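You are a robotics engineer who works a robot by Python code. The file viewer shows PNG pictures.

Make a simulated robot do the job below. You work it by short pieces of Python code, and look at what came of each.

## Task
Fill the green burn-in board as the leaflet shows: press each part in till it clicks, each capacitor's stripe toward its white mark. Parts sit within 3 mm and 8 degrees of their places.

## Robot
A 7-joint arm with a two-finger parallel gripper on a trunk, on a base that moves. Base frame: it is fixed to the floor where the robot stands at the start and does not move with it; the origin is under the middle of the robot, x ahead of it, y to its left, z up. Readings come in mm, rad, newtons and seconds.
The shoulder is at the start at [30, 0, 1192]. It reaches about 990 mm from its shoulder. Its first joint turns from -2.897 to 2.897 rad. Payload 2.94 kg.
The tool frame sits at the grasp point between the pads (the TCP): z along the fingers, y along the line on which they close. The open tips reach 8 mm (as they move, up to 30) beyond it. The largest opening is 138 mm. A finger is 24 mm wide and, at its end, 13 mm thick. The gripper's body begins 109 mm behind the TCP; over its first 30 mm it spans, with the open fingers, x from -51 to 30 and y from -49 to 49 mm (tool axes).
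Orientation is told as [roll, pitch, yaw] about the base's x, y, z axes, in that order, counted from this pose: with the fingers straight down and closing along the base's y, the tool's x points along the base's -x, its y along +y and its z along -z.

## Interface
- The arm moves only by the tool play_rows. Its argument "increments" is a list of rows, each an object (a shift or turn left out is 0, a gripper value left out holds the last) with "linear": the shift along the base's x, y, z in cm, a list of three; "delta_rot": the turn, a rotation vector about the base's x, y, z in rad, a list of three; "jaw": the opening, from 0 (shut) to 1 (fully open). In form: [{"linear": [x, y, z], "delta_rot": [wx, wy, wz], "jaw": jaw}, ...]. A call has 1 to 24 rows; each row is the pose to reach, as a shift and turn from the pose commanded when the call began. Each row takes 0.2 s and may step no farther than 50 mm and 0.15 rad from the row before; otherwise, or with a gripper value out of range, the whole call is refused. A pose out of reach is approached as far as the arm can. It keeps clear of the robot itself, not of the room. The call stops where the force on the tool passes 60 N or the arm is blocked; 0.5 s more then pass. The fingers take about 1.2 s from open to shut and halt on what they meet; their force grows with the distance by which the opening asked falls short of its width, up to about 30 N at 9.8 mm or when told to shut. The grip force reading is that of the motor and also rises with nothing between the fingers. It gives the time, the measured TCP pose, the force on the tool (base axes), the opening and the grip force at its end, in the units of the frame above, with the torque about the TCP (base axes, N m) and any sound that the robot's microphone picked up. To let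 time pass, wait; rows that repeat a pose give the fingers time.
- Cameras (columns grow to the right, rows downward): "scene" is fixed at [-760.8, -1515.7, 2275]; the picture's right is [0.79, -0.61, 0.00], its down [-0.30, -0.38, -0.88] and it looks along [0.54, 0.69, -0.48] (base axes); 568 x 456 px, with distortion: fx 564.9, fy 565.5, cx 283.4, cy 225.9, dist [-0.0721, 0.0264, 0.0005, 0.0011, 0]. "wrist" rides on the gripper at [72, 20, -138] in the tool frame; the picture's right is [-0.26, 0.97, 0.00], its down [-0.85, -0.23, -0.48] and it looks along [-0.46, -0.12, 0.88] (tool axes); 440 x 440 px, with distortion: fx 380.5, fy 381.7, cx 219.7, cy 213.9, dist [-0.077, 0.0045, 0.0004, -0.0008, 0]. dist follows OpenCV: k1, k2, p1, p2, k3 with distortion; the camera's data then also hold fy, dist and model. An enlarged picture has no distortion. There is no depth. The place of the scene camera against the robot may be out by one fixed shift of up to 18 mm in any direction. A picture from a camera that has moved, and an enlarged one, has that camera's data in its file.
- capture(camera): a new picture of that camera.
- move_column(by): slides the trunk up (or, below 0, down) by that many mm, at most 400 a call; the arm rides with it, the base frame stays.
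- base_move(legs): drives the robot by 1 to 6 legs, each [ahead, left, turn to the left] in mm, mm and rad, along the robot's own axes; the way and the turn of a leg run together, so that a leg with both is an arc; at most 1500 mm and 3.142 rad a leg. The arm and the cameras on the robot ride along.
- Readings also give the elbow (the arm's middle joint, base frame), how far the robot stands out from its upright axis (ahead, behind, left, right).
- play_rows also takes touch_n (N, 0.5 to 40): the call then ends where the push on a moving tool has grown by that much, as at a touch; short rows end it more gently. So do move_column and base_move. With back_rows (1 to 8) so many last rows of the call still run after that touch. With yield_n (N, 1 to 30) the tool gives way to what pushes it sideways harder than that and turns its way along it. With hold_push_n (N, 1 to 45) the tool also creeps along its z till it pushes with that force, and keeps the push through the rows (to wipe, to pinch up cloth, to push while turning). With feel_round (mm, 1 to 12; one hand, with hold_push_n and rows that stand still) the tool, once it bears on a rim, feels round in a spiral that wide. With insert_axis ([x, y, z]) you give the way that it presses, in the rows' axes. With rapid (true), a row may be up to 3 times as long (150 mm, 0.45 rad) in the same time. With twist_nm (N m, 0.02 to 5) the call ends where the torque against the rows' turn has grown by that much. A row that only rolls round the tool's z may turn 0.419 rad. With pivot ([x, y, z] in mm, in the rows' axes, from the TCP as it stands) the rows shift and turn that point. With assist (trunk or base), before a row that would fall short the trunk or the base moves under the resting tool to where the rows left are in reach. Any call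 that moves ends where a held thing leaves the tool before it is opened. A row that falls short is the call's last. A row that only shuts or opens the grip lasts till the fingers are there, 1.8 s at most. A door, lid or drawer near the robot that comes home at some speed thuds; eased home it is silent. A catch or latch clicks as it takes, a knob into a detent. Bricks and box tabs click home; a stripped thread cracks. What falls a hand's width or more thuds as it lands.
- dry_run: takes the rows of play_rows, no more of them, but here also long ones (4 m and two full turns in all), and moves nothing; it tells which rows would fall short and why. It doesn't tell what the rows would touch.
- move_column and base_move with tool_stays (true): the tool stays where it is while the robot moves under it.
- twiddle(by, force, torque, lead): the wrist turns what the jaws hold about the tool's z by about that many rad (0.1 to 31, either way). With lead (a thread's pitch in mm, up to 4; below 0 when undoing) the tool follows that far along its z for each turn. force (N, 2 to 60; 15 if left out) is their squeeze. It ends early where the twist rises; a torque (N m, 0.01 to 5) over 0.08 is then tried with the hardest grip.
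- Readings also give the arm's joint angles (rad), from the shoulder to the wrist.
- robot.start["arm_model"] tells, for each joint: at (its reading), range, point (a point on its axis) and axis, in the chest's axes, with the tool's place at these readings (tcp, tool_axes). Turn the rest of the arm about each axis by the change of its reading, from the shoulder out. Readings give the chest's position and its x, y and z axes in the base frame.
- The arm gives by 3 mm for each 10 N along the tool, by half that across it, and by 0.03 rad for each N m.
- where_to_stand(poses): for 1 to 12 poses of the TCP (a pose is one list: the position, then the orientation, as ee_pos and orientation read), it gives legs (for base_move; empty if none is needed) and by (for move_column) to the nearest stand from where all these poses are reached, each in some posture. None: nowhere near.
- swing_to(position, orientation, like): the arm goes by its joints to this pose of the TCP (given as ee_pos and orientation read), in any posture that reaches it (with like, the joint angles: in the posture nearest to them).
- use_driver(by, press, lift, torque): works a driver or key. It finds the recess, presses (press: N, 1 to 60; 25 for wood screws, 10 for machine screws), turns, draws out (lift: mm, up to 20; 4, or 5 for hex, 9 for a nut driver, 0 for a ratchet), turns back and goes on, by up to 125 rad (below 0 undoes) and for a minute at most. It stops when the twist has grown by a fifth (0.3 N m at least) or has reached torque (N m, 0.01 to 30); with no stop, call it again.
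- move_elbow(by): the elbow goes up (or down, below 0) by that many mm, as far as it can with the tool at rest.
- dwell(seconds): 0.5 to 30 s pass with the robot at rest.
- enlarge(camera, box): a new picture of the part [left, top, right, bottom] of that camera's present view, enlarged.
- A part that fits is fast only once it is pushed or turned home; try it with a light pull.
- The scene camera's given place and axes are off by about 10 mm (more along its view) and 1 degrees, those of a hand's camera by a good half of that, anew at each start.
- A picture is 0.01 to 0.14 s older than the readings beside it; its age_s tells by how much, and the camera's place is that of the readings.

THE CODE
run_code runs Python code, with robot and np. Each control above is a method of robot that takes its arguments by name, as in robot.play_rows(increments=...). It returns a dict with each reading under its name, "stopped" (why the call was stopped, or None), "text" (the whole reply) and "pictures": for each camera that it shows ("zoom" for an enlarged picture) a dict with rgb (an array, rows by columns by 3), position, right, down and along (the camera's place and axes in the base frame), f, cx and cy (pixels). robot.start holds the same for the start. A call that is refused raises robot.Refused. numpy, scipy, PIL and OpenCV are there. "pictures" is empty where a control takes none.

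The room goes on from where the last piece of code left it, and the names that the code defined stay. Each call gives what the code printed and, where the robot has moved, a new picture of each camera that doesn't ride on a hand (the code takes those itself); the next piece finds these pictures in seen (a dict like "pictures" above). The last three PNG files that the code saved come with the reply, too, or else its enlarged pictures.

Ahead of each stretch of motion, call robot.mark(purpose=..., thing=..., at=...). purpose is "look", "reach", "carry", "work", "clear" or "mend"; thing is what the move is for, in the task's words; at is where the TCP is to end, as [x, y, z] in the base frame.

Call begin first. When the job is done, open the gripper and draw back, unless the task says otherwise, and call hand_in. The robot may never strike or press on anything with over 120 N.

Request:
begin()

```text
The code runs in /workdir/runs/start0.
t: 0.0
ee_pos: [359.9, 240.1, 1295.1]
orientation: [0.0, 0.0, 0.0]
ft_force: [-0.5, 0.0, -0.1]
torque: [-0.02, 0.04, -0.04]
finger_gap: 138.2
grasp_force: 0.1
joint angles: [-0.803, 0.063, -0.183, 1.557, 0.012, 1.522, 0.618]
elbow: [73.2, 35.1, 1547.9]
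trunk travel left (down, up): [-412.0, 41.0]
robot x, y, heading: [0.2, 0.3, 0.003]
stands out: [410.0, 283.0, 333.0, 283.0]
chest position: [1.0, 0.3, 1191.5]
chest axes: [[1.0, 0.0, 0.0], [0.0, 1.0, 0.0], [0.0, 0.0, 1.0]]
at 0 s; pictures: scene
```

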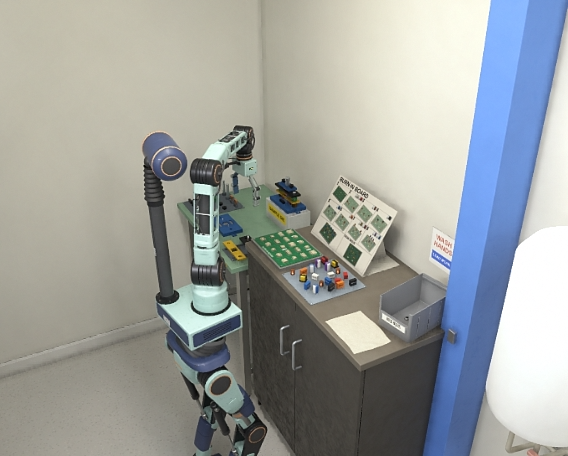

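```python
from PIL import Image
print(robot.start.keys())
print(robot.start['text'])
print(robot.start['arm_model'])
def save(p,name,scale=1):
    im=Image.fromarray(p['rgb'])
    if scale!=1: im=im.resize((int(im.width*scale),int(im.height*scale)),Image.LANCZOS)
    im.save(name)
Z={}
for n,b in dict(leaf=[305,170,405,280],board=[245,215,325,280],parts=[280,245,370,310]).items():
    r=robot.enlarge(camera='scene',box=b)
    p=r['pictures']['zoom']; Z[n]=p
    print({k:(v.shape if k=='rgb' else v) for k,v in p.items()})
    save(p,n+'.png')
print(r['text'])
```

```text
dict_keys(['stopped', 'text', 't', 'ee_pos', 'orientation', 'ft_force', 'torque', 'finger_gap', 'grasp_force', 'joint angles', 'elbow', 'trunk travel left (down, up)', 'robot x, y, heading', 'stands out', 'chest position', 'chest axes', 'pictures', 'arm_model'])
t: 0.0
ee_pos: [359.9, 240.1, 1295.1]
orientation: [0.0, 0.0, 0.0]
ft_force: [-0.5, 0.0, -0.1]
torque: [-0.02, 0.04, -0.04]
finger_gap: 138.2
grasp_force: 0.1
joint angles: [-0.803, 0.063, -0.183, 1.557, 0.012, 1.522, 0.618]
elbow: [73.2, 35.1, 1547.9]
trunk travel left (down, up): [-412.0, 41.0]
robot x, y, heading: [0.2, 0.3, 0.003]
stands out: [410.0, 283.0, 333.0, 283.0]
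chest position: [1.0, 0.3, 1191.5]
chest axes: [[1.0, 0.0, 0.0], [0.0, 1.0, 0.0], [0.0, 0.0, 1.0]]
{'at': [-0.80303, 0.06301, -0.18396, 1.55753, 0.01152, 1.52228, 0.61872], 'range': [[-2.86234, 2.86234], [-1.46608, 2.05949], [-2.56563, 2.56563], [0.03491, 2.56563], [-2.86234, 2.86234], [-2.00713, 2.00713], [-3.00197, 3.00197]], 'point': [[30.0, 0.0, -140.0], [30.0, 0.0, 0.0], [34.7, 4.9, 107.8], [73.6, 36.1, 357.2], [165.8, 102.3, 385.9], [359.5, 240.2, 374.3], [359.5, 240.2, 304.3]], 'axis': [[0.0, 0.0, -1.0], [-0.7194, 0.6945, 0.0], [0.0438, 0.0453, 0.998], [-0.5805, 0.8142, -0.0115], [0.8136, 0.5794, -0.0486], [-0.5801, 0.8145, -0.0001], [0.0, -0.0001, -1.0]], 'slides': [False, False, False, False, False, False, False], 'tcp': [359.5, 240.2, 102.3], 'tool_axes': [[-1.0, -0.0002, 0.0], [-0.0002, 1.0, -0.0001], [0.0, -0.0001, -1.0]]}
{'position': array([ -760.8, -1515.7,  2275. ]), 'right': array([ 0.7886, -0.6149,  0.    ]), 'down': array([-0.2969, -0.3807, -0.8757]), 'along': array([ 0.5385,  0.6906, -0.4828]), 'f': 2319.6, 'cx': -11.0, 'cy': 230.3, 'age_s': 0.072, 'rgb': (453, 568, 3)}
{'position': array([ -760.8, -1515.7,  2275. ]), 'right': array([ 0.7886, -0.6149,  0.    ]), 'down': array([-0.2969, -0.3807, -0.8757]), 'along': array([ 0.5385,  0.6906, -0.4828]), 'f': 3937.9, 'cx': 272.8, 'cy': 76.0, 'age_s': 0.072, 'rgb': (453, 568, 3)}
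{'position': array([ -760.8, -1515.7,  2275. ]), 'right': array([ 0.7886, -0.6149,  0.    ]), 'down': array([-0.2969, -0.3807, -0.8757]), 'along': array([ 0.5385,  0.6906, -0.4828]), 'f': 3554.1, 'cx': 21.6, 'cy': -98.5, 'age_s': 0.072, 'rgb': (453, 568, 3)}
6.29 times; it has an f, cx and cy of its own
at 0 s; pictures: leaf.png, board.png, parts.png
```

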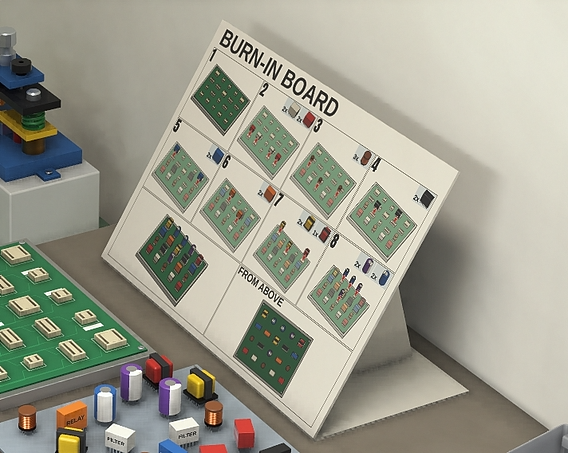

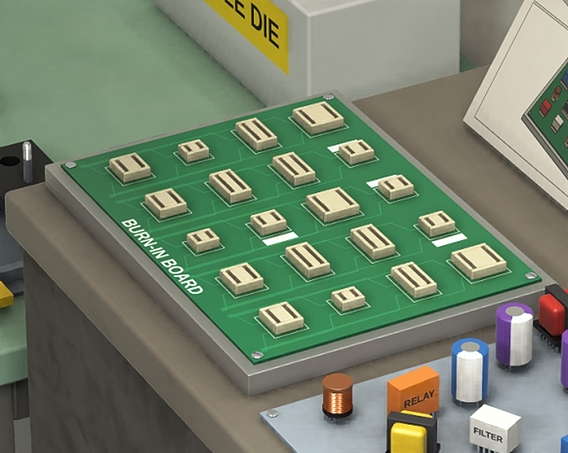

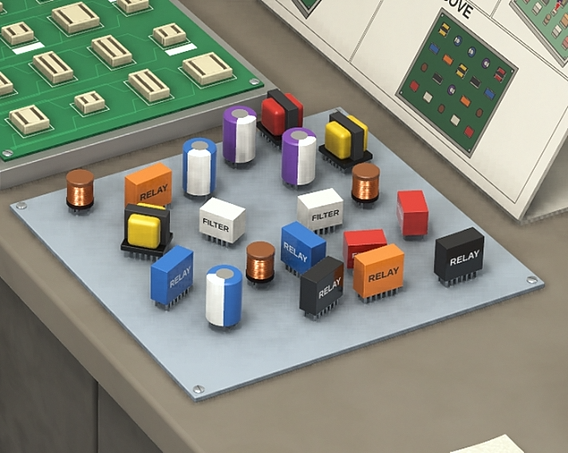

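```python
r=robot.capture(camera='wrist'); W0=r['pictures']['wrist']; save(W0,'w.png',2)
print({k:(v.shape if k=='rgb' else v) for k,v in W0.items()})
for n,b in dict(leafa=[315,180,375,235],leafb=[335,215,395,275]).items():
    r=robot.enlarge(camera='scene',box=b)
    p=r['pictures']['zoom']; Z[n]=p
    save(p,n+'.png',2)
```

```text
{'position': array([ 287. ,  259.6, 1432.7]), 'right': array([2.611e-01, 9.653e-01, 6.000e-04]), 'down': array([ 0.8492, -0.23  ,  0.4753]), 'along': array([ 0.459 , -0.1236, -0.8798]), 'f': 380.5, 'cx': 219.7, 'cy': 213.9, 'fy': 381.7, 'dist': array([-0.077 ,  0.0045,  0.0004, -0.0008,  0.    ]), 'model': 'radial', 'age_s': 0.041, 'rgb': (440, 440, 3)}
at 0 s; pictures: w.png, leafa.png, leafb.png
```

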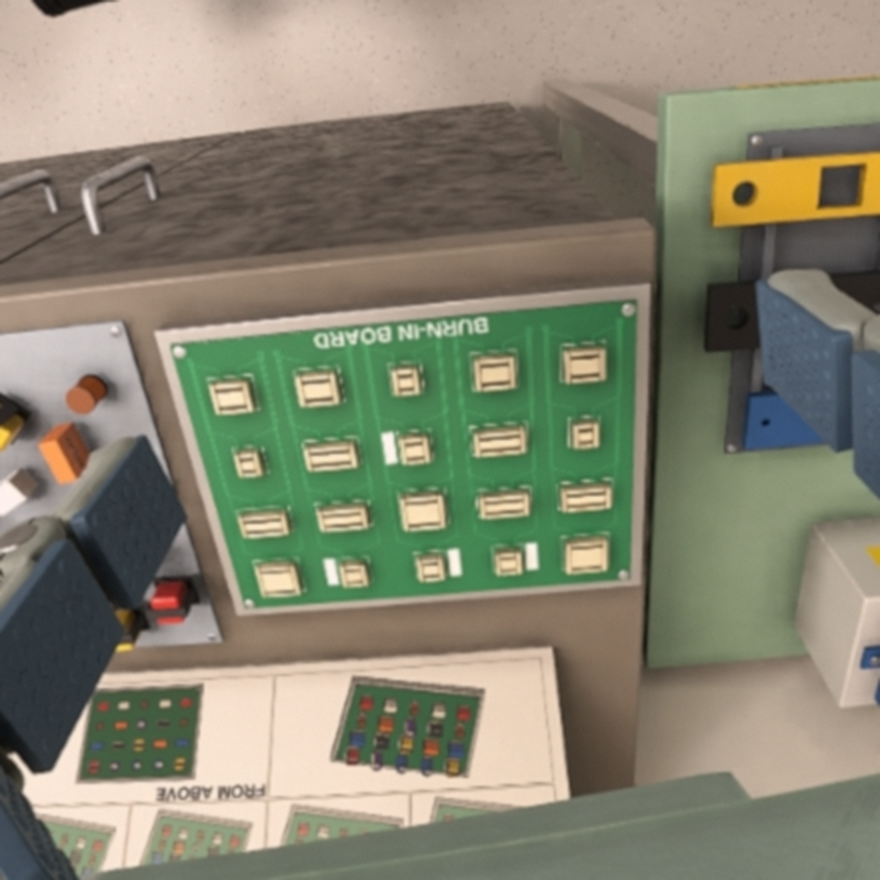

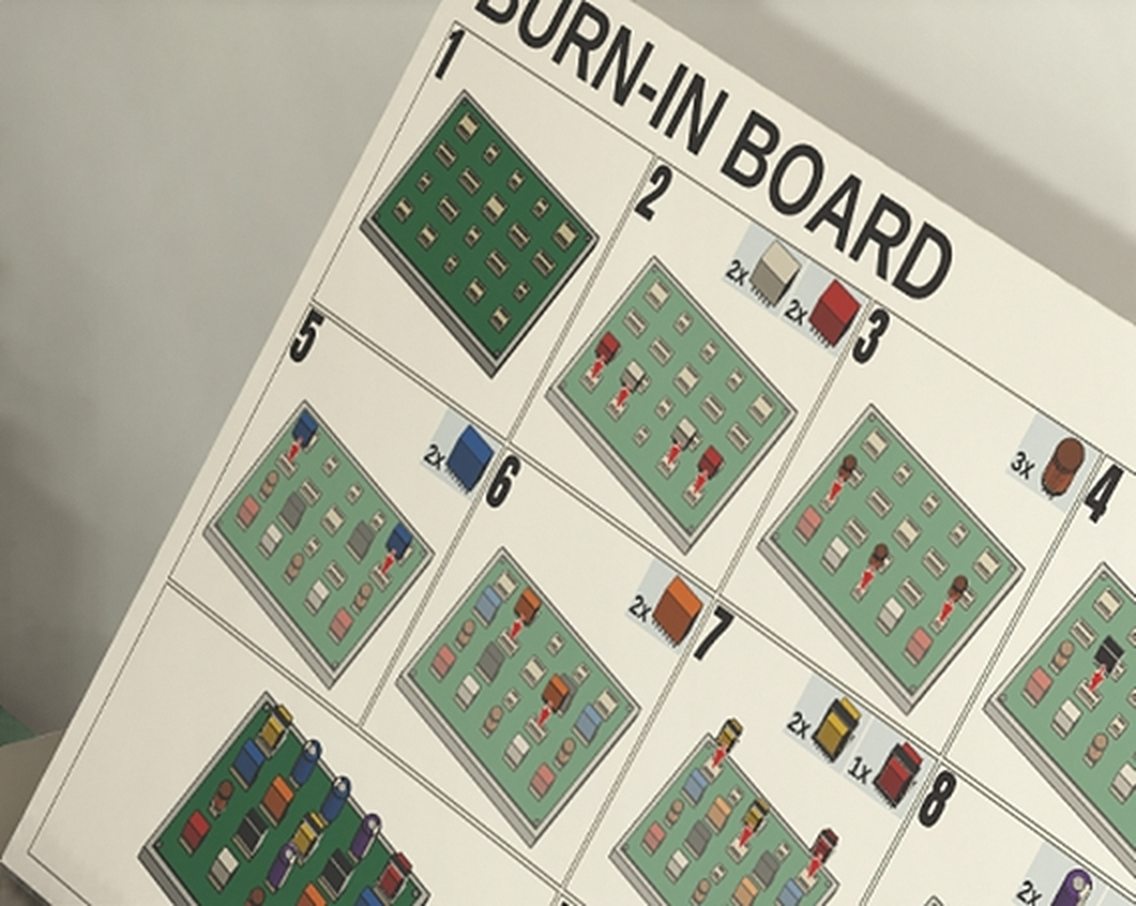

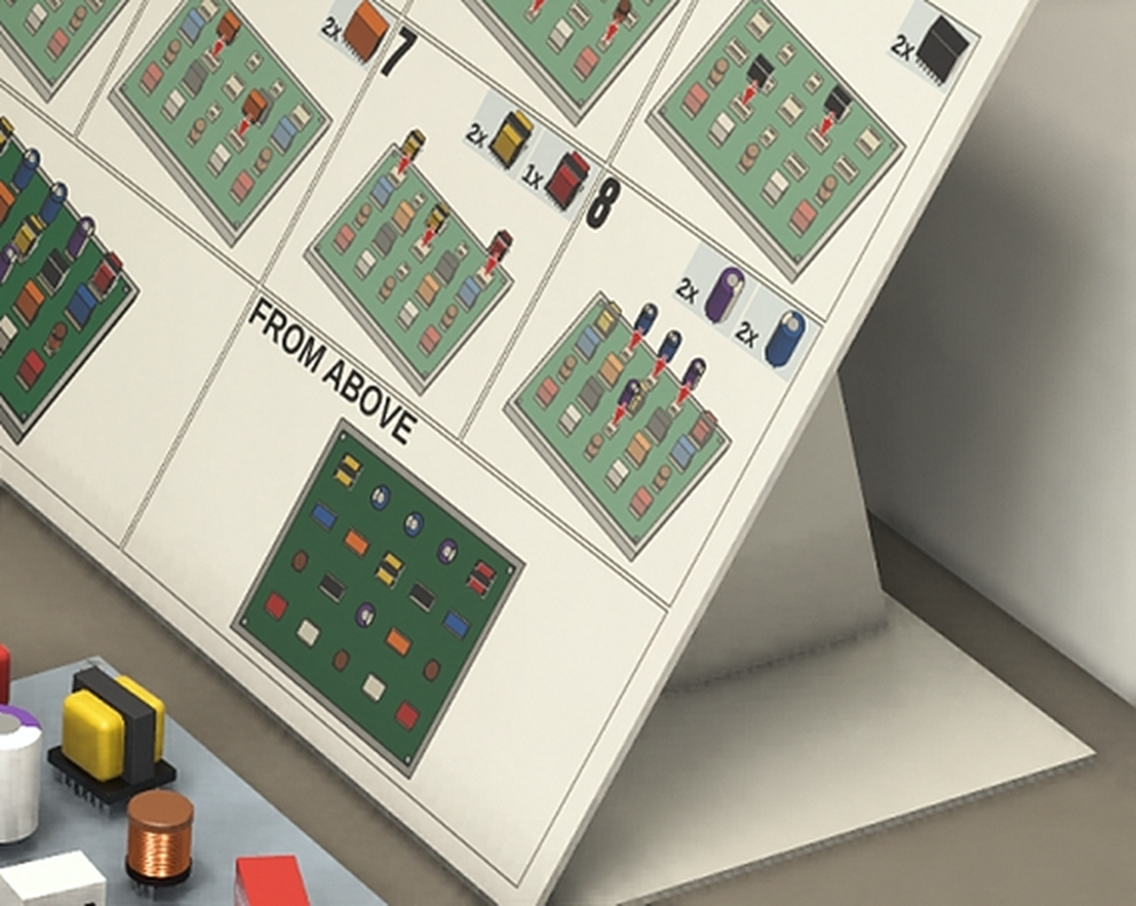

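```python
import cv2, pickle
from scipy.spatial.transform import Rotation as Rot
def zoom(cam,box):
    r=robot.enlarge(camera=cam,box=[float(x) for x in box]); p=r['pictures']['zoom']; return p
def info(p): return {k:(v.shape if k=='rgb' else v) for k,v in p.items()}
pa=zoom('wrist',[70,100,330,360]); print(info(pa)); save(pa,'a.png',2)
pb=zoom('wrist',[30,330,110,410]); print(info(pb)); Image.fromarray(pb['rgb'][::-1,::-1]).resize((880,880),Image.LANCZOS).save('b.png')
pc=zoom('wrist',[160,325,250,415]); Image.fromarray(pc['rgb'][::-1,::-1]).resize((880,880),Image.LANCZOS).save('c.png')
print(robot.enlarge(camera='wrist',box=[160,325,250,415]).keys())
print(robot.capture(camera='wrist')['text'])
```

```text
{'position': array([ 287. ,  259.6, 1432.7]), 'right': array([2.611e-01, 9.653e-01, 6.000e-04]), 'down': array([ 0.8492, -0.23  ,  0.4753]), 'along': array([ 0.459 , -0.1236, -0.8798]), 'f': 630.4, 'cx': 253.6, 'cy': 192.3, 'age_s': 0.041, 'rgb': (440, 440, 3)}
{'position': array([ 287. ,  259.6, 1432.7]), 'right': array([2.611e-01, 9.653e-01, 6.000e-04]), 'down': array([ 0.8492, -0.23  ,  0.4753]), 'along': array([ 0.459 , -0.1236, -0.8798]), 'f': 1937.0, 'cx': 1005.2, 'cy': -596.7, 'age_s': 0.041, 'rgb': (440, 440, 3)}
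dict_keys(['stopped', 'text', '4.69 times; it has an f, cx and cy of its own', 'pictures'])
taken
at 0 s; pictures: a.png, b.png, c.png
```

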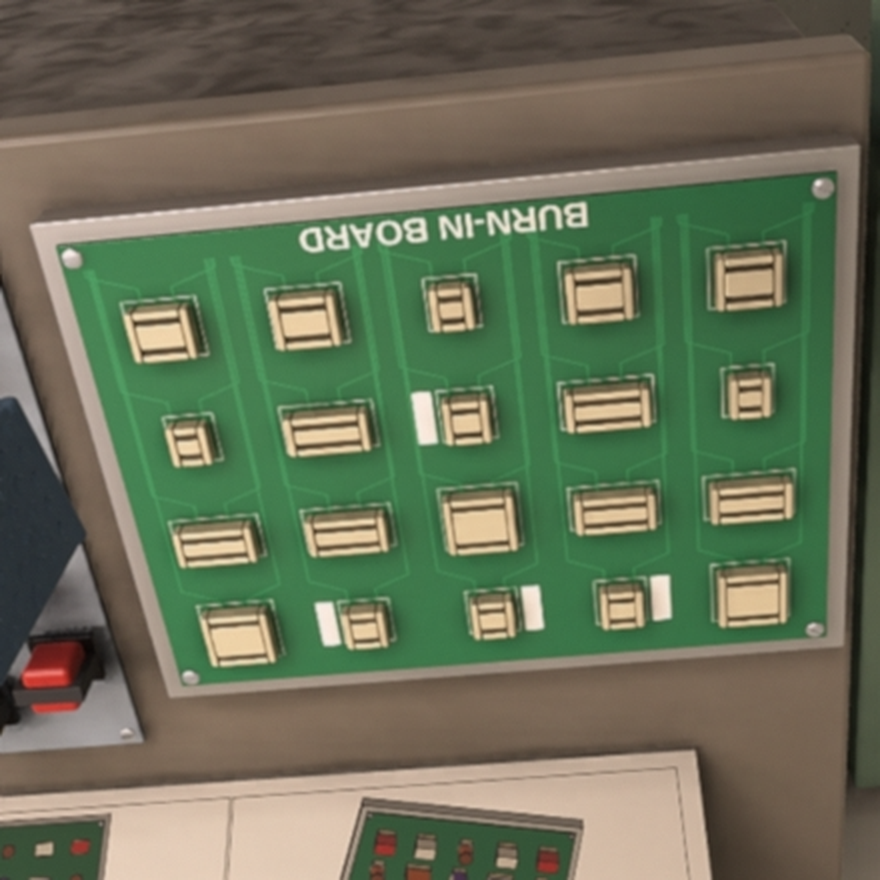

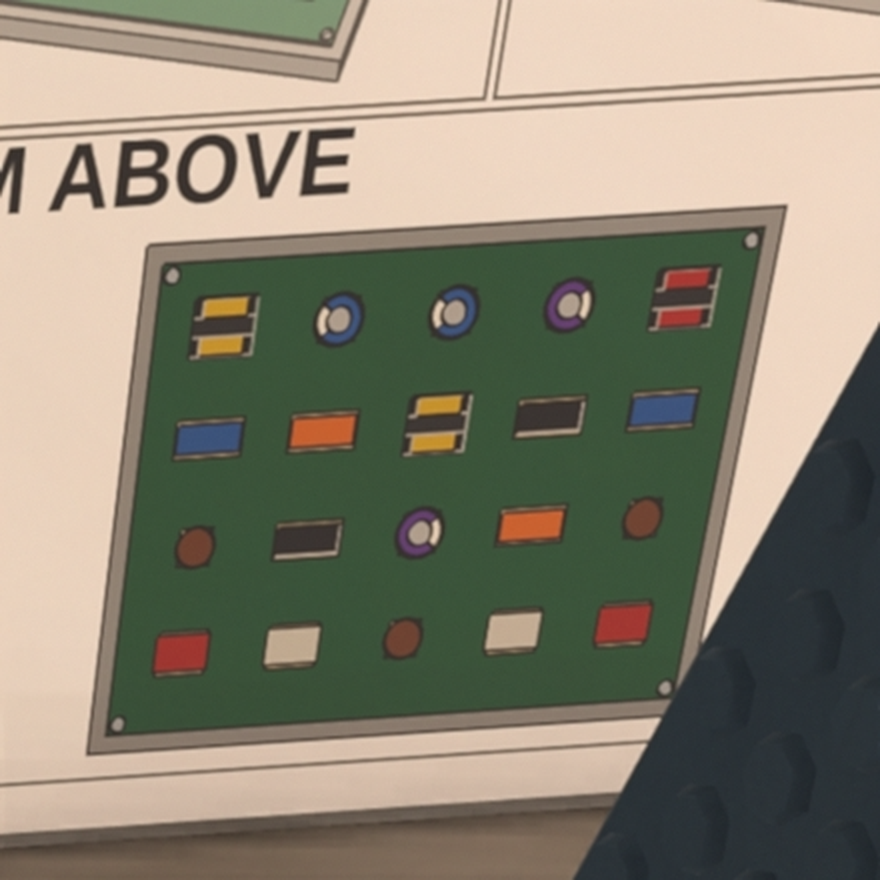

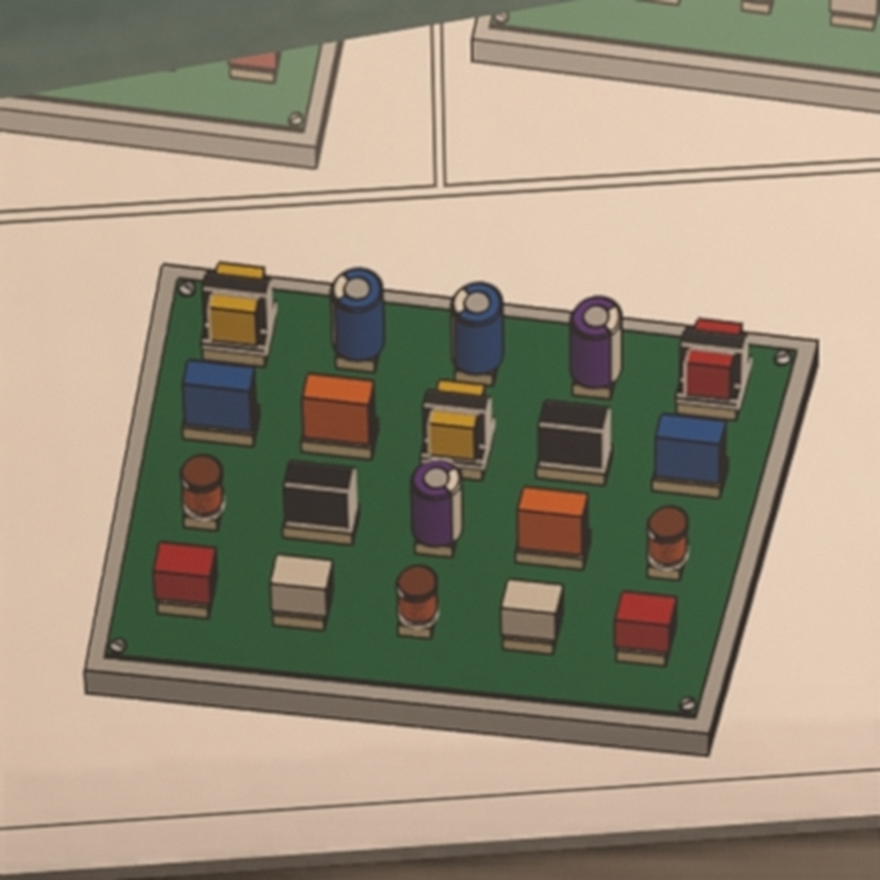

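```python
p1=zoom('wrist',[140,175,213,248]); save(p1,'a.png',2)
p2=zoom('scene',[283,252,325,285]); save(p2,'b.png',2); print(info(p2))
p3=zoom('scene',[315,258,360,295]); save(p3,'c.png',2)
```

```text
{'position': array([ -760.8, -1515.7,  2275. ]), 'right': array([ 0.7886, -0.6149,  0.    ]), 'down': array([-0.2969, -0.3807, -0.8757]), 'along': array([ 0.5385,  0.6906, -0.4828]), 'f': 7626.1, 'cx': 5.6, 'cy': -348.9, 'age_s': 0.072, 'rgb': (453, 568, 3)}
at 0 s; pictures: a.png, b.png, c.png
```

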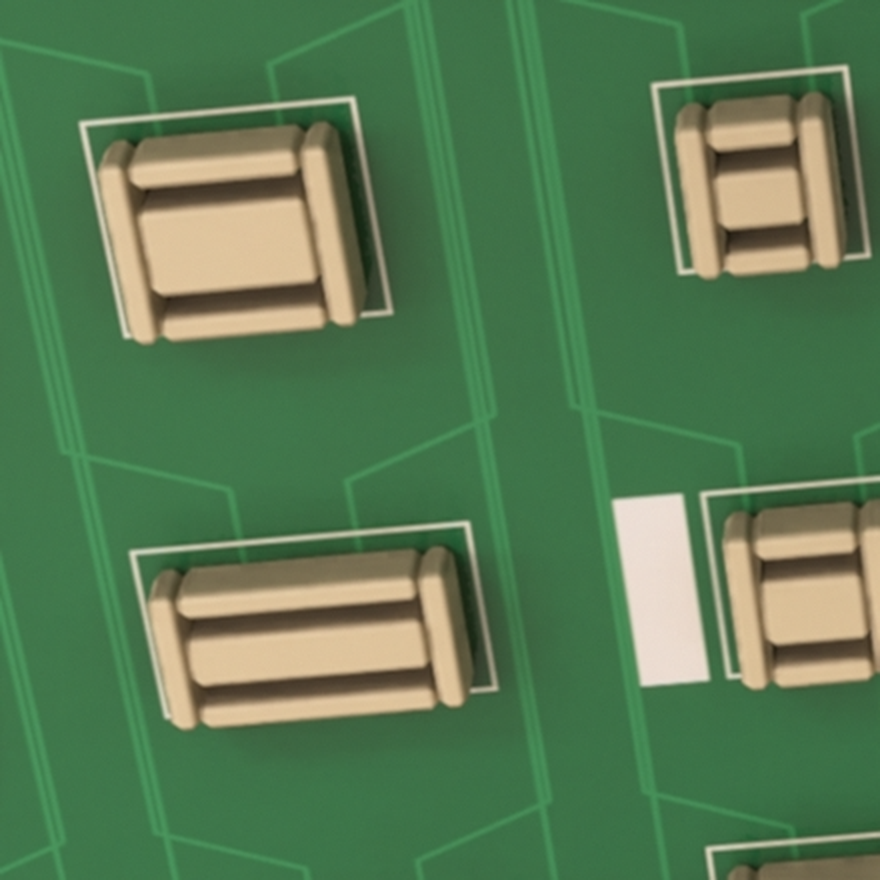

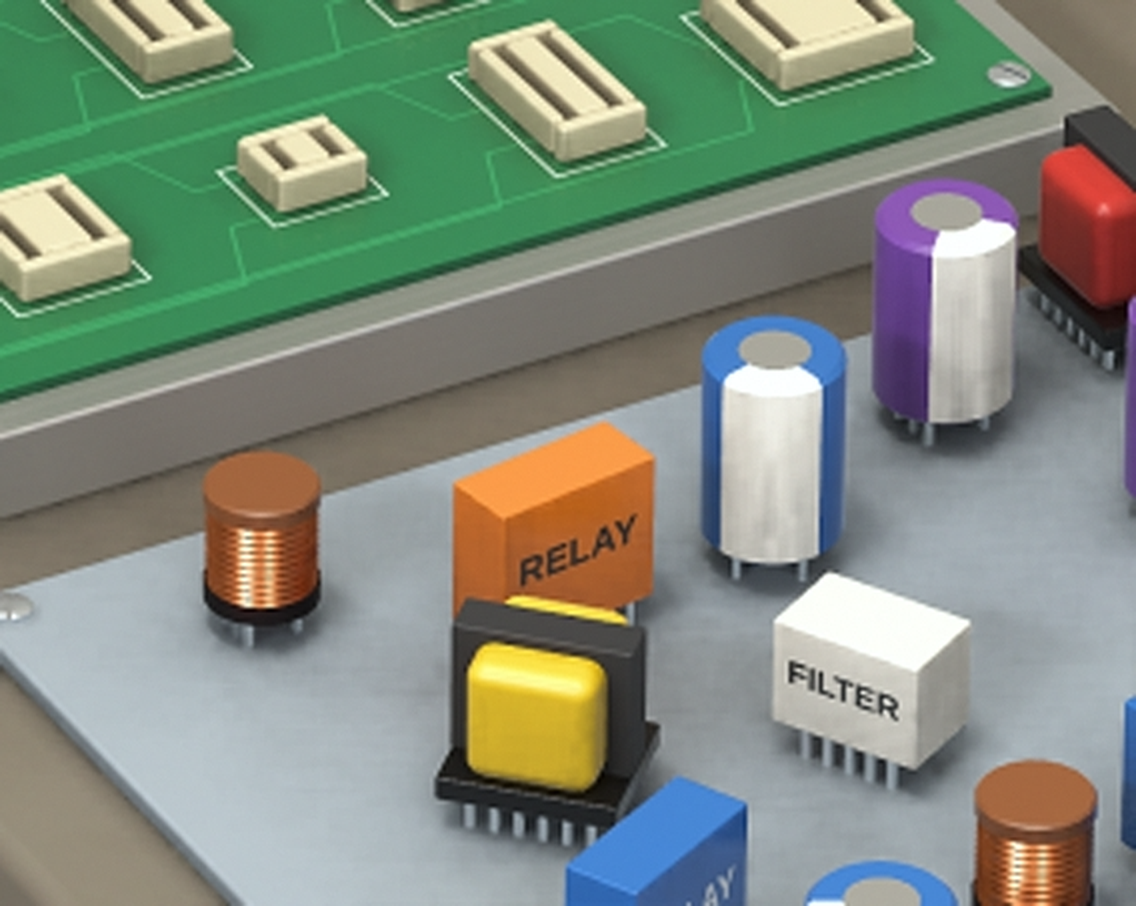

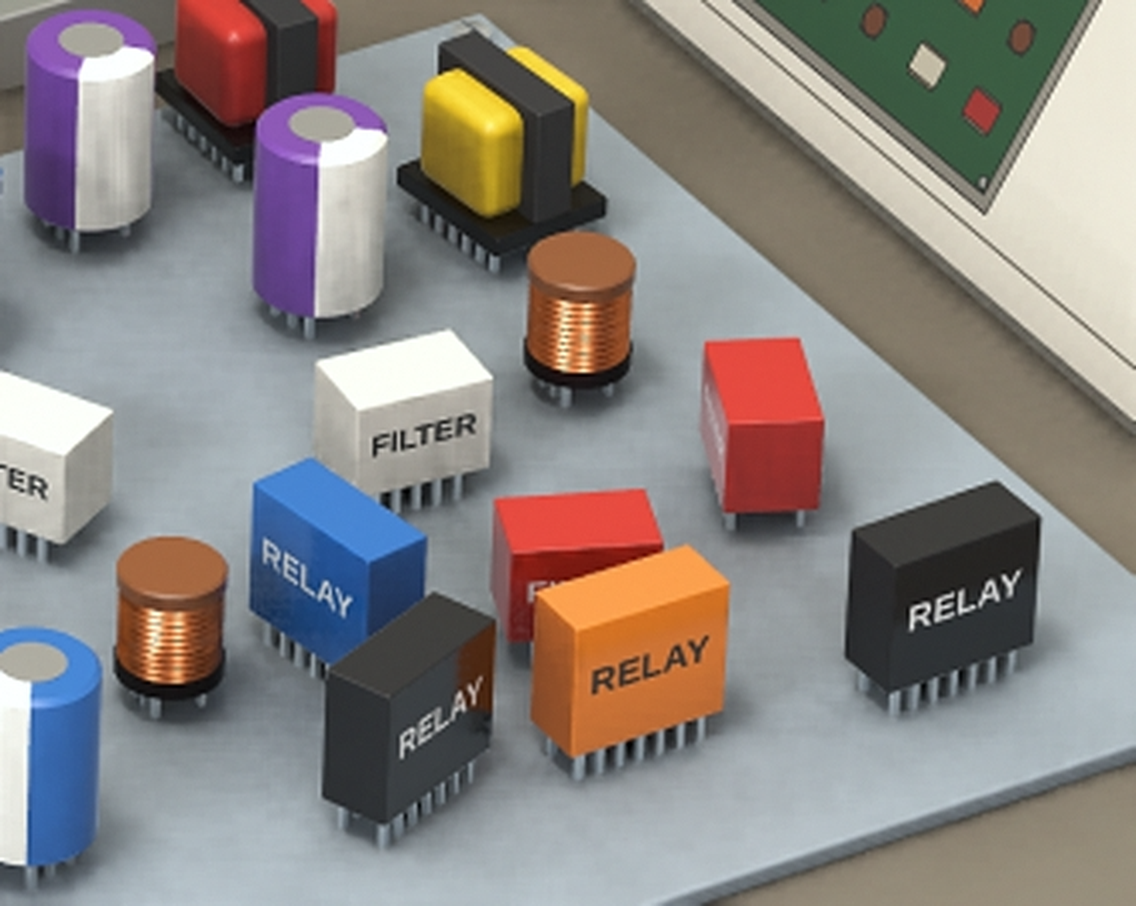

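```python
import time
def mosaic(cam,box,k=5.0):
    """compose enlargements into one undistorted pinhole picture"""
    W,H=(440,440) if cam=='wrist' else (568,456)
    f0=380.5 if cam=='wrist' else 564.9
    tw,th=W/k,H/k
    nx=max(1,int(np.ceil((box[2]-box[0]-tw)/(tw*0.88)))+1); ny=max(1,int(np.ceil((box[3]-box[1]-th)/(th*0.88)))+1)
    xs=np.linspace(box[0],box[2]-tw,nx) if nx>1 else [(box[0]+box[2]-tw)/2]
    ys=np.linspace(box[1],box[3]-th,ny) if ny>1 else [(box[1]+box[3]-th)/2]
    T=[]
    for y in ys:
        for x in xs:
            x=min(max(x,0),W-tw); y=min(max(y,0),H-th)
            T.append(zoom(cam,[x,y,x+tw,y+th]))
    f=f0*k
    u0=min((0-t['cx'])/t['f'] for t in T); u1=max((t['rgb'].shape[1]-1-t['cx'])/t['f'] for t in T)
    v0=min((0-t['cy'])/t['f'] for t in T); v1=max((t['rgb'].shape[0]-1-t['cy'])/t['f'] for t in T)
    cx,cy=-u0*f,-v0*f; w,h=int((u1-u0)*f),int((v1-v0)*f)
    acc=np.zeros((h,w,3),np.float32); ws=np.zeros((h,w),np.float32)
    for t in T:
        s=f/t['f']; M=np.array([[s,0,cx-s*t['cx']],[0,s,cy-s*t['cy']]])
        hh,ww=t['rgb'].shape[:2]
        wt=np.minimum.outer(np.minimum(np.arange(hh),np.arange(hh)[::-1]),np.minimum(np.arange(ww),np.arange(ww)[::-1])).clip(0,25).astype(np.float32)
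        a=cv2.warpAffine(t['rgb'].astype(np.float32),M,(w,h),flags=cv2.INTER_CUBIC,borderMode=cv2.BORDER_REPLICATE); b=cv2.warpAffine(wt,M,(w,h))
        acc+=a*b[...,None]; ws+=b
    out={k_:T[0][k_] for k_ in ('position','right','down','along')}
    out.update(f=f,cx=cx,cy=cy,rgb=(acc/np.maximum(ws,1e-6)[...,None]).clip(0,255).astype(np.uint8),cam=cam,n=len(T))
    return out
t0=time.time()
MW0=mosaic('wrist',[0,130,335,335],5); print(time.time()-t0,info(MW0))
MS0=mosaic('scene',[245,220,372,312],10); print(time.time()-t0,info(MS0))
save(MW0,'a.png'); save(MS0,'b.png')
```

```text
8.600029230117798 {'position': array([ 287. ,  259.6, 1432.7]), 'right': array([2.611e-01, 9.653e-01, 6.000e-04]), 'down': array([ 0.8492, -0.23  ,  0.4753]), 'along': array([ 0.459 , -0.1236, -0.8798]), 'f': 1902.5, 'cx': 1135.756927235864, 'cy': 439.04663501815133, 'rgb': (1069, 1720, 3), 'cam': 'wrist', 'n': 15}
14.616671800613403 {'position': array([ -760.8, -1515.7,  2275. ]), 'right': array([ 0.7886, -0.6149,  0.    ]), 'down': array([-0.2969, -0.3807, -0.8757]), 'along': array([ 0.5385,  0.6906, -0.4828]), 'f': 5649.0, 'cx': 386.65539274304376, 'cy': 58.67182712178436, 'rgb': (920, 1276, 3), 'cam': 'scene', 'n': 9}
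at 0 s; pictures: a.png, b.png
```

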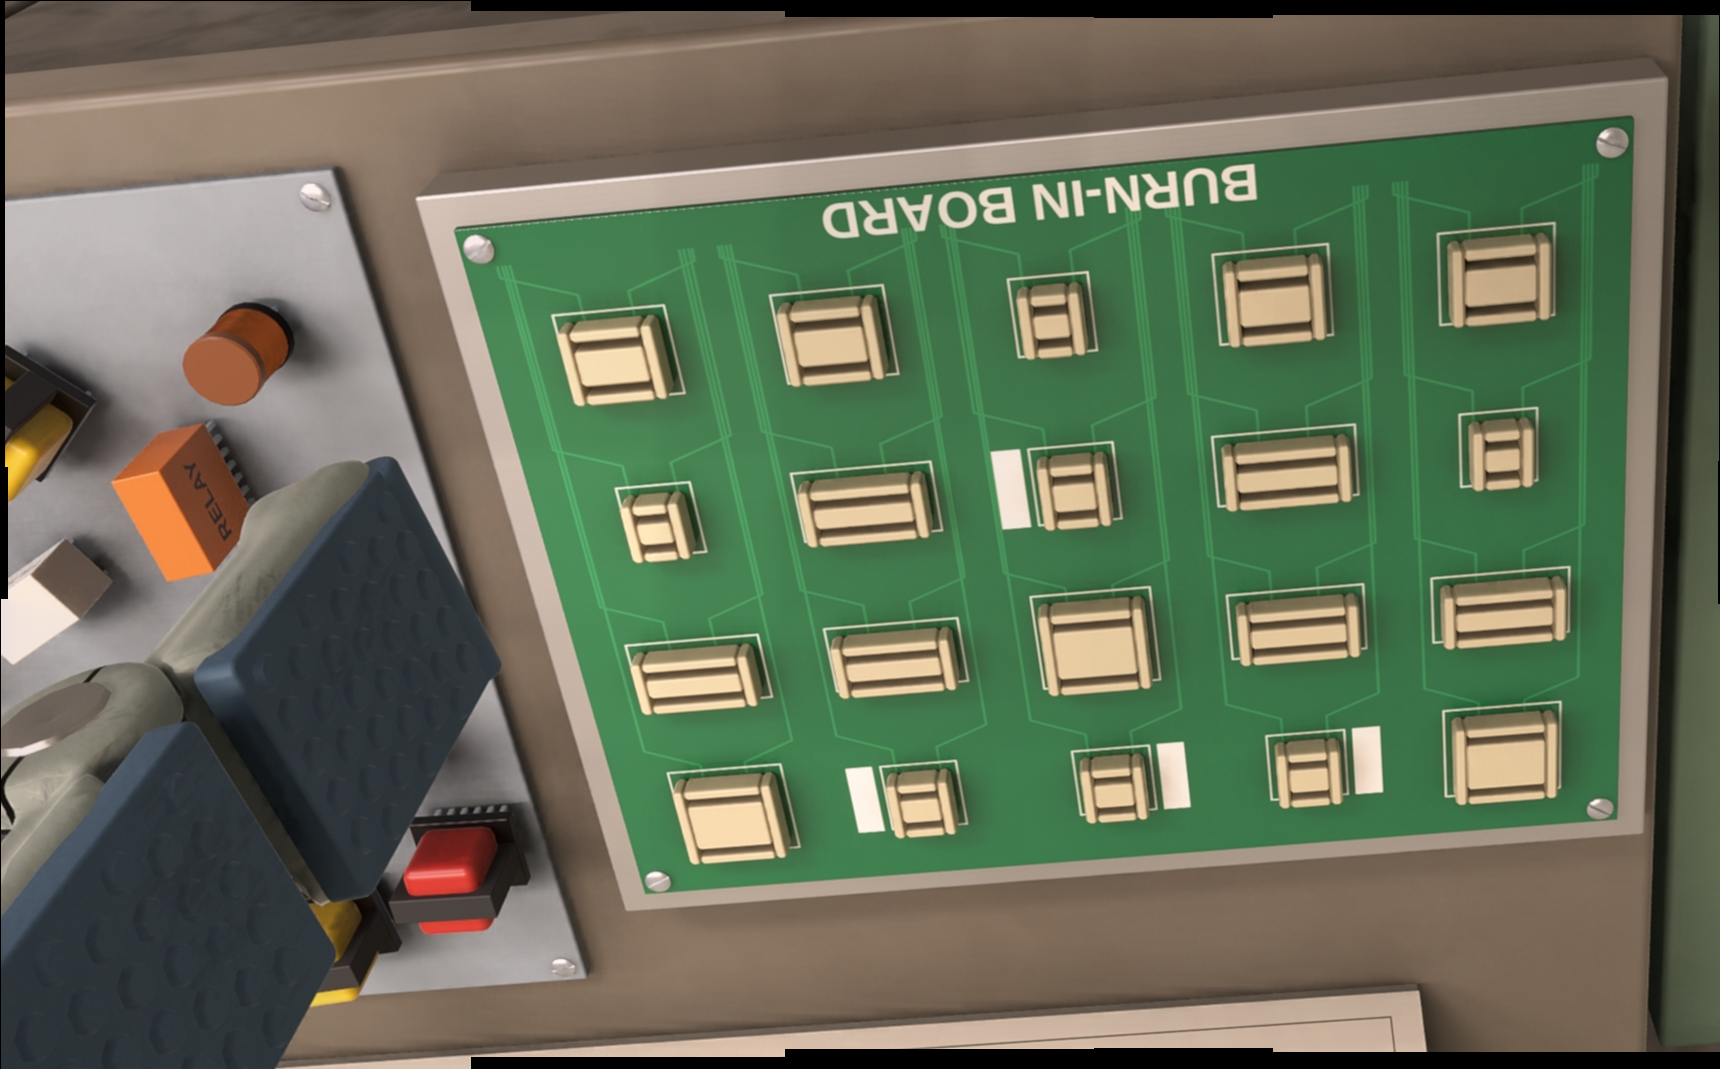

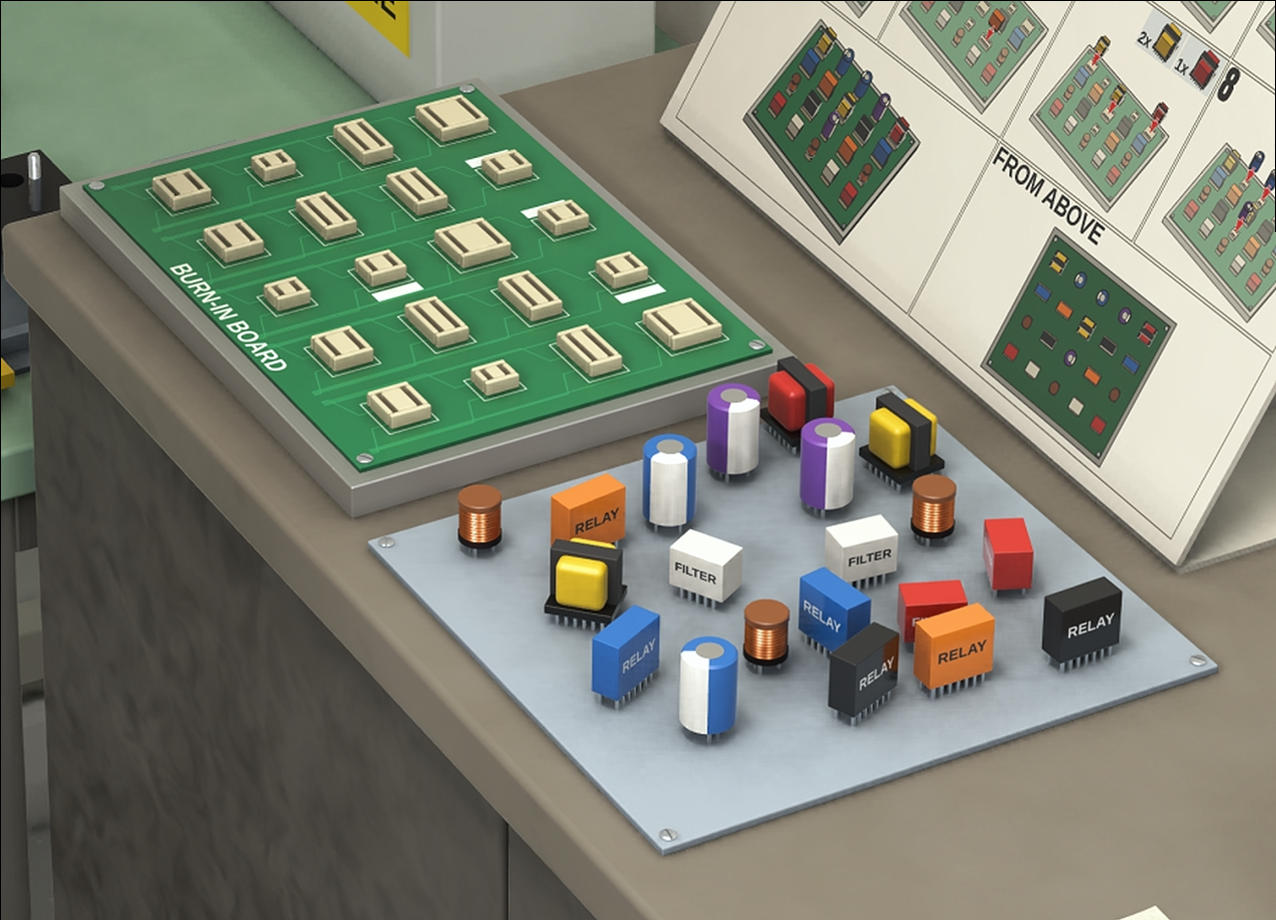

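```python
def Rc(p):
    M=np.array([p['right'],p['down'],p['along']],float).T
    U,_,V=np.linalg.svd(M); return U@V
def ray(p,uv):
    uv=np.atleast_2d(uv).astype(float)
    d=np.c_[(uv[:,0]-p['cx'])/p['f'],(uv[:,1]-p['cy'])/p['f'],np.ones(len(uv))]@Rc(p).T
    return d/np.linalg.norm(d,axis=1)[:,None]
def proj(p,X):
    X=np.atleast_2d(X); q=(X-p['position'])@Rc(p)
    return np.c_[p['cx']+p['f']*q[:,0]/q[:,2],p['cy']+p['f']*q[:,1]/q[:,2]]
def onz(p,uv,z):
    d=ray(p,uv); o=np.array(p['position'],float); return o+d*((z-o[2])/d[:,2])[:,None]
def tri(obs):
    A=np.zeros((3,3));b=np.zeros(3)
    for p,uv in obs:
        d=ray(p,uv)[0]; P=np.eye(3)-np.outer(d,d); A+=P; b+=P@p['position']
    X=np.linalg.solve(A,b)
    e=[np.linalg.norm(np.cross(X-p['position'],ray(p,uv)[0])) for p,uv in obs]
    return X,e
np.set_printoptions(precision=2,suppress=True,linewidth=150)
pts={'b_nr':((478,248),(365,458)),'b_nl':((1612,142),(96,185)),'b_fl':((1600,808),(467,89)),'b_fr':((657,881),(757,345)),
'm_nl':((315,197),(386,542)),'m_fl':((563,967),(889,392)),'ind':((223,369),(480,497)),'leafL':((1418,990),(661,122))}
for k,(a,b) in pts.items(): print(k,*tri([(MW0,a),(MS0,b)]))
```

```text
b_nr [433.21  47.96 994.35] [np.float64(12.560563541267687), np.float64(12.56056354126787)]
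b_nl [489.86 327.63 977.21] [np.float64(15.911536384616616), np.float64(15.91153638461658)]
b_fl [697.26 298.6  970.97] [np.float64(5.49570981320457), np.float64(5.4957098132049635)]
b_fr [631.48  16.63 992.04] [np.float64(5.069790064401358), np.float64(5.069790064401488)]
m_nl [413.1    8.09 982.16] [np.float64(12.495867487493797), np.float64(12.495867487494143)]
m_fl [665.27 -32.03 979.92] [np.float64(4.214453618778425), np.float64(4.214453618777969)]
ind [ 441.22  -20.74 1007.57] [np.float64(11.0322033238414), np.float64(11.032203323841497)]
leafL [761.44 229.51 963.46] [np.float64(2.9766634386429818), np.float64(2.9766634386431363)]
at 0 s; pictures: none, as the robot has not moved
```

```python
for z in (960,980,1000):
    print(z)
    for k,(a,b) in pts.items(): print(' ',k,onz(MW0,a,z)[0],onz(MS0,b,z)[0])
matS=[(386,542),(889,392),(1197,660),(668,835)]
print(onz(MS0,matS,970))
partsS=dict(ind1=(480,497),or1=(588,490),bc1=(670,447),pc1=(734,396),rx=(801,368),yx1=(903,408),pc2=(828,431),ind2=(934,487),w2=(861,530),r2=(1008,532),k2=(1082,593),or2=(953,620),r1=(933,594),b2=(835,586),k1=(864,642),ind3=(767,612),w1=(706,546),bc2=(709,651),b1=(626,625),yx2=(587,550))
for k,v in partsS.items(): print(k,onz(MS0,v,1000)[0])
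```

```text
960
  b_nr [431.41  38.35 960.  ] [481.24  92.23 960.  ]
  b_nl [481.14 335.89 960.  ] [525.13 352.49 960.  ]
  b_fl [699.62 300.03 960.  ] [717.7  318.04 960.  ]
  b_fr [649.75   1.64 960.  ] [673.82  58.22 960.  ]
  m_nl [406.76   2.89 960.  ] [448.74  35.95 960.  ]
  m_fl [676.26 -42.46 960.  ] [693.52  -6.39 960.  ]
  ind [446.28 -44.92 960.  ] [501.04  38.41 960.  ]
  leafL [760.71 229.66 960.  ] [770.01 236.68 960.  ]
980
  b_nr [425.3   47.71 980.  ] [462.35  67.77 980.  ]
  b_nl [472.92 332.67 980.  ] [505.58 324.08 980.  ]
  b_fl [682.16 298.32 980.  ] [695.21 290.15 980.  ]
  b_fr [634.4   12.56 980.  ] [652.    34.28 980.  ]
  m_nl [401.7   13.75 980.  ] [430.35  12.35 980.  ]
  m_fl [659.79 -29.68 980.  ] [671.4  -29.34 980.  ]
  ind [439.54 -32.04 980.  ] [481.85  14.78 980.  ]
  leafL [740.66 230.93 980.  ] [746.73 210.03 980.  ]
1000
  b_nr [ 419.19   57.07 1000.  ] [ 443.46   43.32 1000.  ]
  b_nl [ 464.71  329.44 1000.  ] [ 486.02  295.67 1000.  ]
  b_fl [ 664.7   296.61 1000.  ] [ 672.73  262.26 1000.  ]
  b_fr [ 619.06   23.47 1000.  ] [ 630.18   10.34 1000.  ]
  m_nl [ 396.63   24.61 1000.  ] [ 411.95  -11.25 1000.  ]
  m_fl [ 643.32  -16.9  1000.  ] [ 649.28  -52.3  1000.  ]
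  ind [ 432.8   -19.16 1000.  ] [ 462.66   -8.86 1000.  ]
  leafL [ 720.62  232.2  1000.  ] [ 723.44  183.38 1000.  ]
[[ 439.54   24.15  970.  ]
 [ 682.46  -17.86  970.  ]
 [ 643.86 -242.78  970.  ]
 [ 401.   -200.96  970.  ]]
ind1 [ 462.66   -8.86 1000.  ]
or1 [ 500.9   -32.06 1000.  ]
bc1 [ 548.57  -28.   1000.  ]
pc1 [ 595.59  -14.43 1000.  ]
rx [ 632.69  -15.14 1000.  ]
yx1 [ 645.41  -65.24 1000.  ]
pc2 [ 608.59  -59.2  1000.  ]
ind2 [ 614.46 -117.78 1000.  ]
w2 [ 569.41 -122.96 1000.  ]
r2 [ 615.47 -160.73 1000.  ]
k2 [ 608.52 -210.81 1000.  ]
or2 [ 554.99 -193.04 1000.  ]
r1 [ 561.16 -174.77 1000.  ]
b2 [ 534.11 -146.51 1000.  ]
k1 [ 516.96 -182.66 1000.  ]
ind3 [ 500.58 -143.55 1000.  ]
w1 [ 512.17  -93.08 1000.  ]
bc2 [ 464.8  -149.81 1000.  ]
b1 [ 450.62 -116.05 1000.  ]
yx2 [ 472.39  -65.73 1000.  ]
at 0 s; pictures: none, as the robot has not moved
```

```python
print(robot.start['ee_pos'],robot.start['orientation'])
R0=np.diag([-1.,1,-1])
def Rtool(o): return Rot.from_euler('xyz',o).as_matrix()@R0
def Rz(a): return Rot.from_euler('z',a).as_matrix()
S=dict(last=robot.start); LOG=[]
def upd(r,show=True):
    S['last']=r; LOG.append({k:v for k,v in r.items() if k!='pictures'})
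    if show:
        known={'stopped','text','t','ee_pos','orientation','ft_force','torque','finger_gap','grasp_force','joint angles','elbow','trunk travel left (down, up)','robot x, y, heading','stands out','chest position','chest axes','pictures'}
        print('t',r['t'],'pos',r['ee_pos'],'ori',r['orientation'],'F',r['ft_force'],'T',r['torque'],'gap',r['finger_gap'],r['grasp_force'],'stop',r['stopped'],{k:v for k,v in r.items() if k not in known})
    return r
def cur(): return np.array(S['last']['ee_pos'],float),np.array(S['last']['orientation'],float)
def rounded(P,rad):
    P=[np.array(p,float) for p in P]; out=[P[0]]
    for i in range(1,len(P)-1):
        a,b,c=P[i-1],P[i],P[i+1]; la,lc=np.linalg.norm(a-b),np.linalg.norm(c-b)
        r_=rad[i-1] if hasattr(rad,'__len__') else rad
        ra,rc=(r_ if hasattr(r_,'__len__') else (r_,r_))
        p=b+(a-b)/la*min(ra,la*(0.5 if i>1 else 0.95)); q=b+(c-b)/lc*min(rc,lc*(0.5 if i<len(P)-2 else 0.95))
        for t in np.linspace(0,1,25): out.append((1-t)**2*p+2*t*(1-t)*b+t*t*q)
    out.append(P[-1]); out=np.array(out)
    s=np.r_[0,np.cumsum(np.linalg.norm(np.diff(out,axis=0),axis=1))]
    ss=np.linspace(0,s[-1],400)
    return ss,np.c_[[np.interp(ss,s,out[:,k]) for k in range(3)]].T
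def plan(way,yaw=None,jaw=None,rad=30,turn=(0,0),vmax=42,wmax=0.14,acc=11,jaw_from=0,hold=0):
    """smooth rows through way points; the turn runs between turn[0] mm after the start and turn[1] mm before the end"""
    p0,o0=cur()
    ss,Q=rounded([p0]+list(way),rad); L=ss[-1]
    if yaw is None: yaw=o0[2]
    dy=yaw-o0[2]
    u=np.clip((ss-turn[0])/max(L-turn[0]-turn[1],1e-6),0,1)
    k=np.ones(41)/41; u=np.convolve(np.r_[np.zeros(20),u,np.ones(20)],k,'valid'); u=(u-u[0])/(u[-1]-u[0])
    ds=ss[1]-ss[0]
    v=np.minimum(vmax,wmax/np.maximum(np.abs(np.gradient(u*dy,ds)),1e-9))
    v[0]=v[-1]=min(1.0,L/4)
    for i in range(1,len(v)): v[i]=min(v[i],np.sqrt(v[i-1]**2+2*acc*ds))
    for i in range(len(v)-2,-1,-1): v[i]=min(v[i],np.sqrt(v[i+1]**2+2*acc*0.7*ds))
    T=np.r_[0,np.cumsum(ds/(0.5*(v[1:]+v[:-1])))]
    n=max(2,int(np.ceil(T[-1])))
    rows=[]; Rcur=Rot.from_euler('xyz',o0)
    for i in range(1,n+1):
        s=np.interp(T[-1]*i/n,T,ss); p=np.array([np.interp(s,ss,Q[:,k]) for k in range(3)]); uu=np.interp(s,ss,u)
        Rt=Rot.from_euler('xyz',[o0[0]*(1-uu),o0[1]*(1-uu),o0[2]+dy*uu])
        row=dict(linear=[float(x) for x in (p-p0)/10],delta_rot=[float(x) for x in (Rt*Rcur.inv()).as_rotvec()])
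        if jaw is not None and s>=jaw_from: row['jaw']=float(jaw/138.)
        rows.append(row)
    rows+= [dict(rows[-1]) for _ in range(hold)]
    return rows
def play(rows,show=True,**kw):
    while len(rows)>24:
        a,rest=rows[:24],rows[24:]
        r=upd(robot.play_rows(increments=a,**kw),show)
        if r['stopped']: return r
        l=np.array(a[-1]['linear']); Rl=Rot.from_rotvec(a[-1]['delta_rot'])
        rows=[dict(x,linear=list(map(float,np.array(x['linear'])-l)),delta_rot=list(map(float,(Rot.from_rotvec(x['delta_rot'])*Rl.inv()).as_rotvec()))) for x in rest]
    return upd(robot.play_rows(increments=rows,**kw),show)
rows=plan([[410,-90,1215]],0.0); print(len(rows),[np.round(r['linear'],1) for r in rows])
print(robot.dry_run(increments=rows)['text'])
poses=[[x,y,z,0,0,yw] for (x,y,z) in [(450,70,1020),(660,270,1020),(630,-70,1010),(590,-215,1010)] for yw in (-1.74,0,1.4)]
print(robot.where_to_stand(poses=poses)['text'])
```

```text
[359.9, 240.1, 1295.1] [0.0, 0.0, 0.0]
13 [array([ 0.1, -0.6, -0.1]), array([ 0.3, -2.2, -0.5]), array([ 0.7, -4.7, -1.2]), array([ 1.3, -8.3, -2. ]), array([  1.9, -12.2,  -3. ]), array([  2.4, -16.1,  -3.9]), array([  3. , -20. ,  -4.9]), array([  3.6, -23.9,  -5.8]), array([  4.1, -27.1,  -6.6]), array([  4.5, -29.6,  -7.2]), array([  4.8, -31.4,  -7.6]), array([  4.9, -32.6,  -7.9]), array([  5., -33.,  -8.])]
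every row is in reach
legs: [[75.0, 150.0, 0.0]]
by: 0.0
at 0 s; pictures: scene
```

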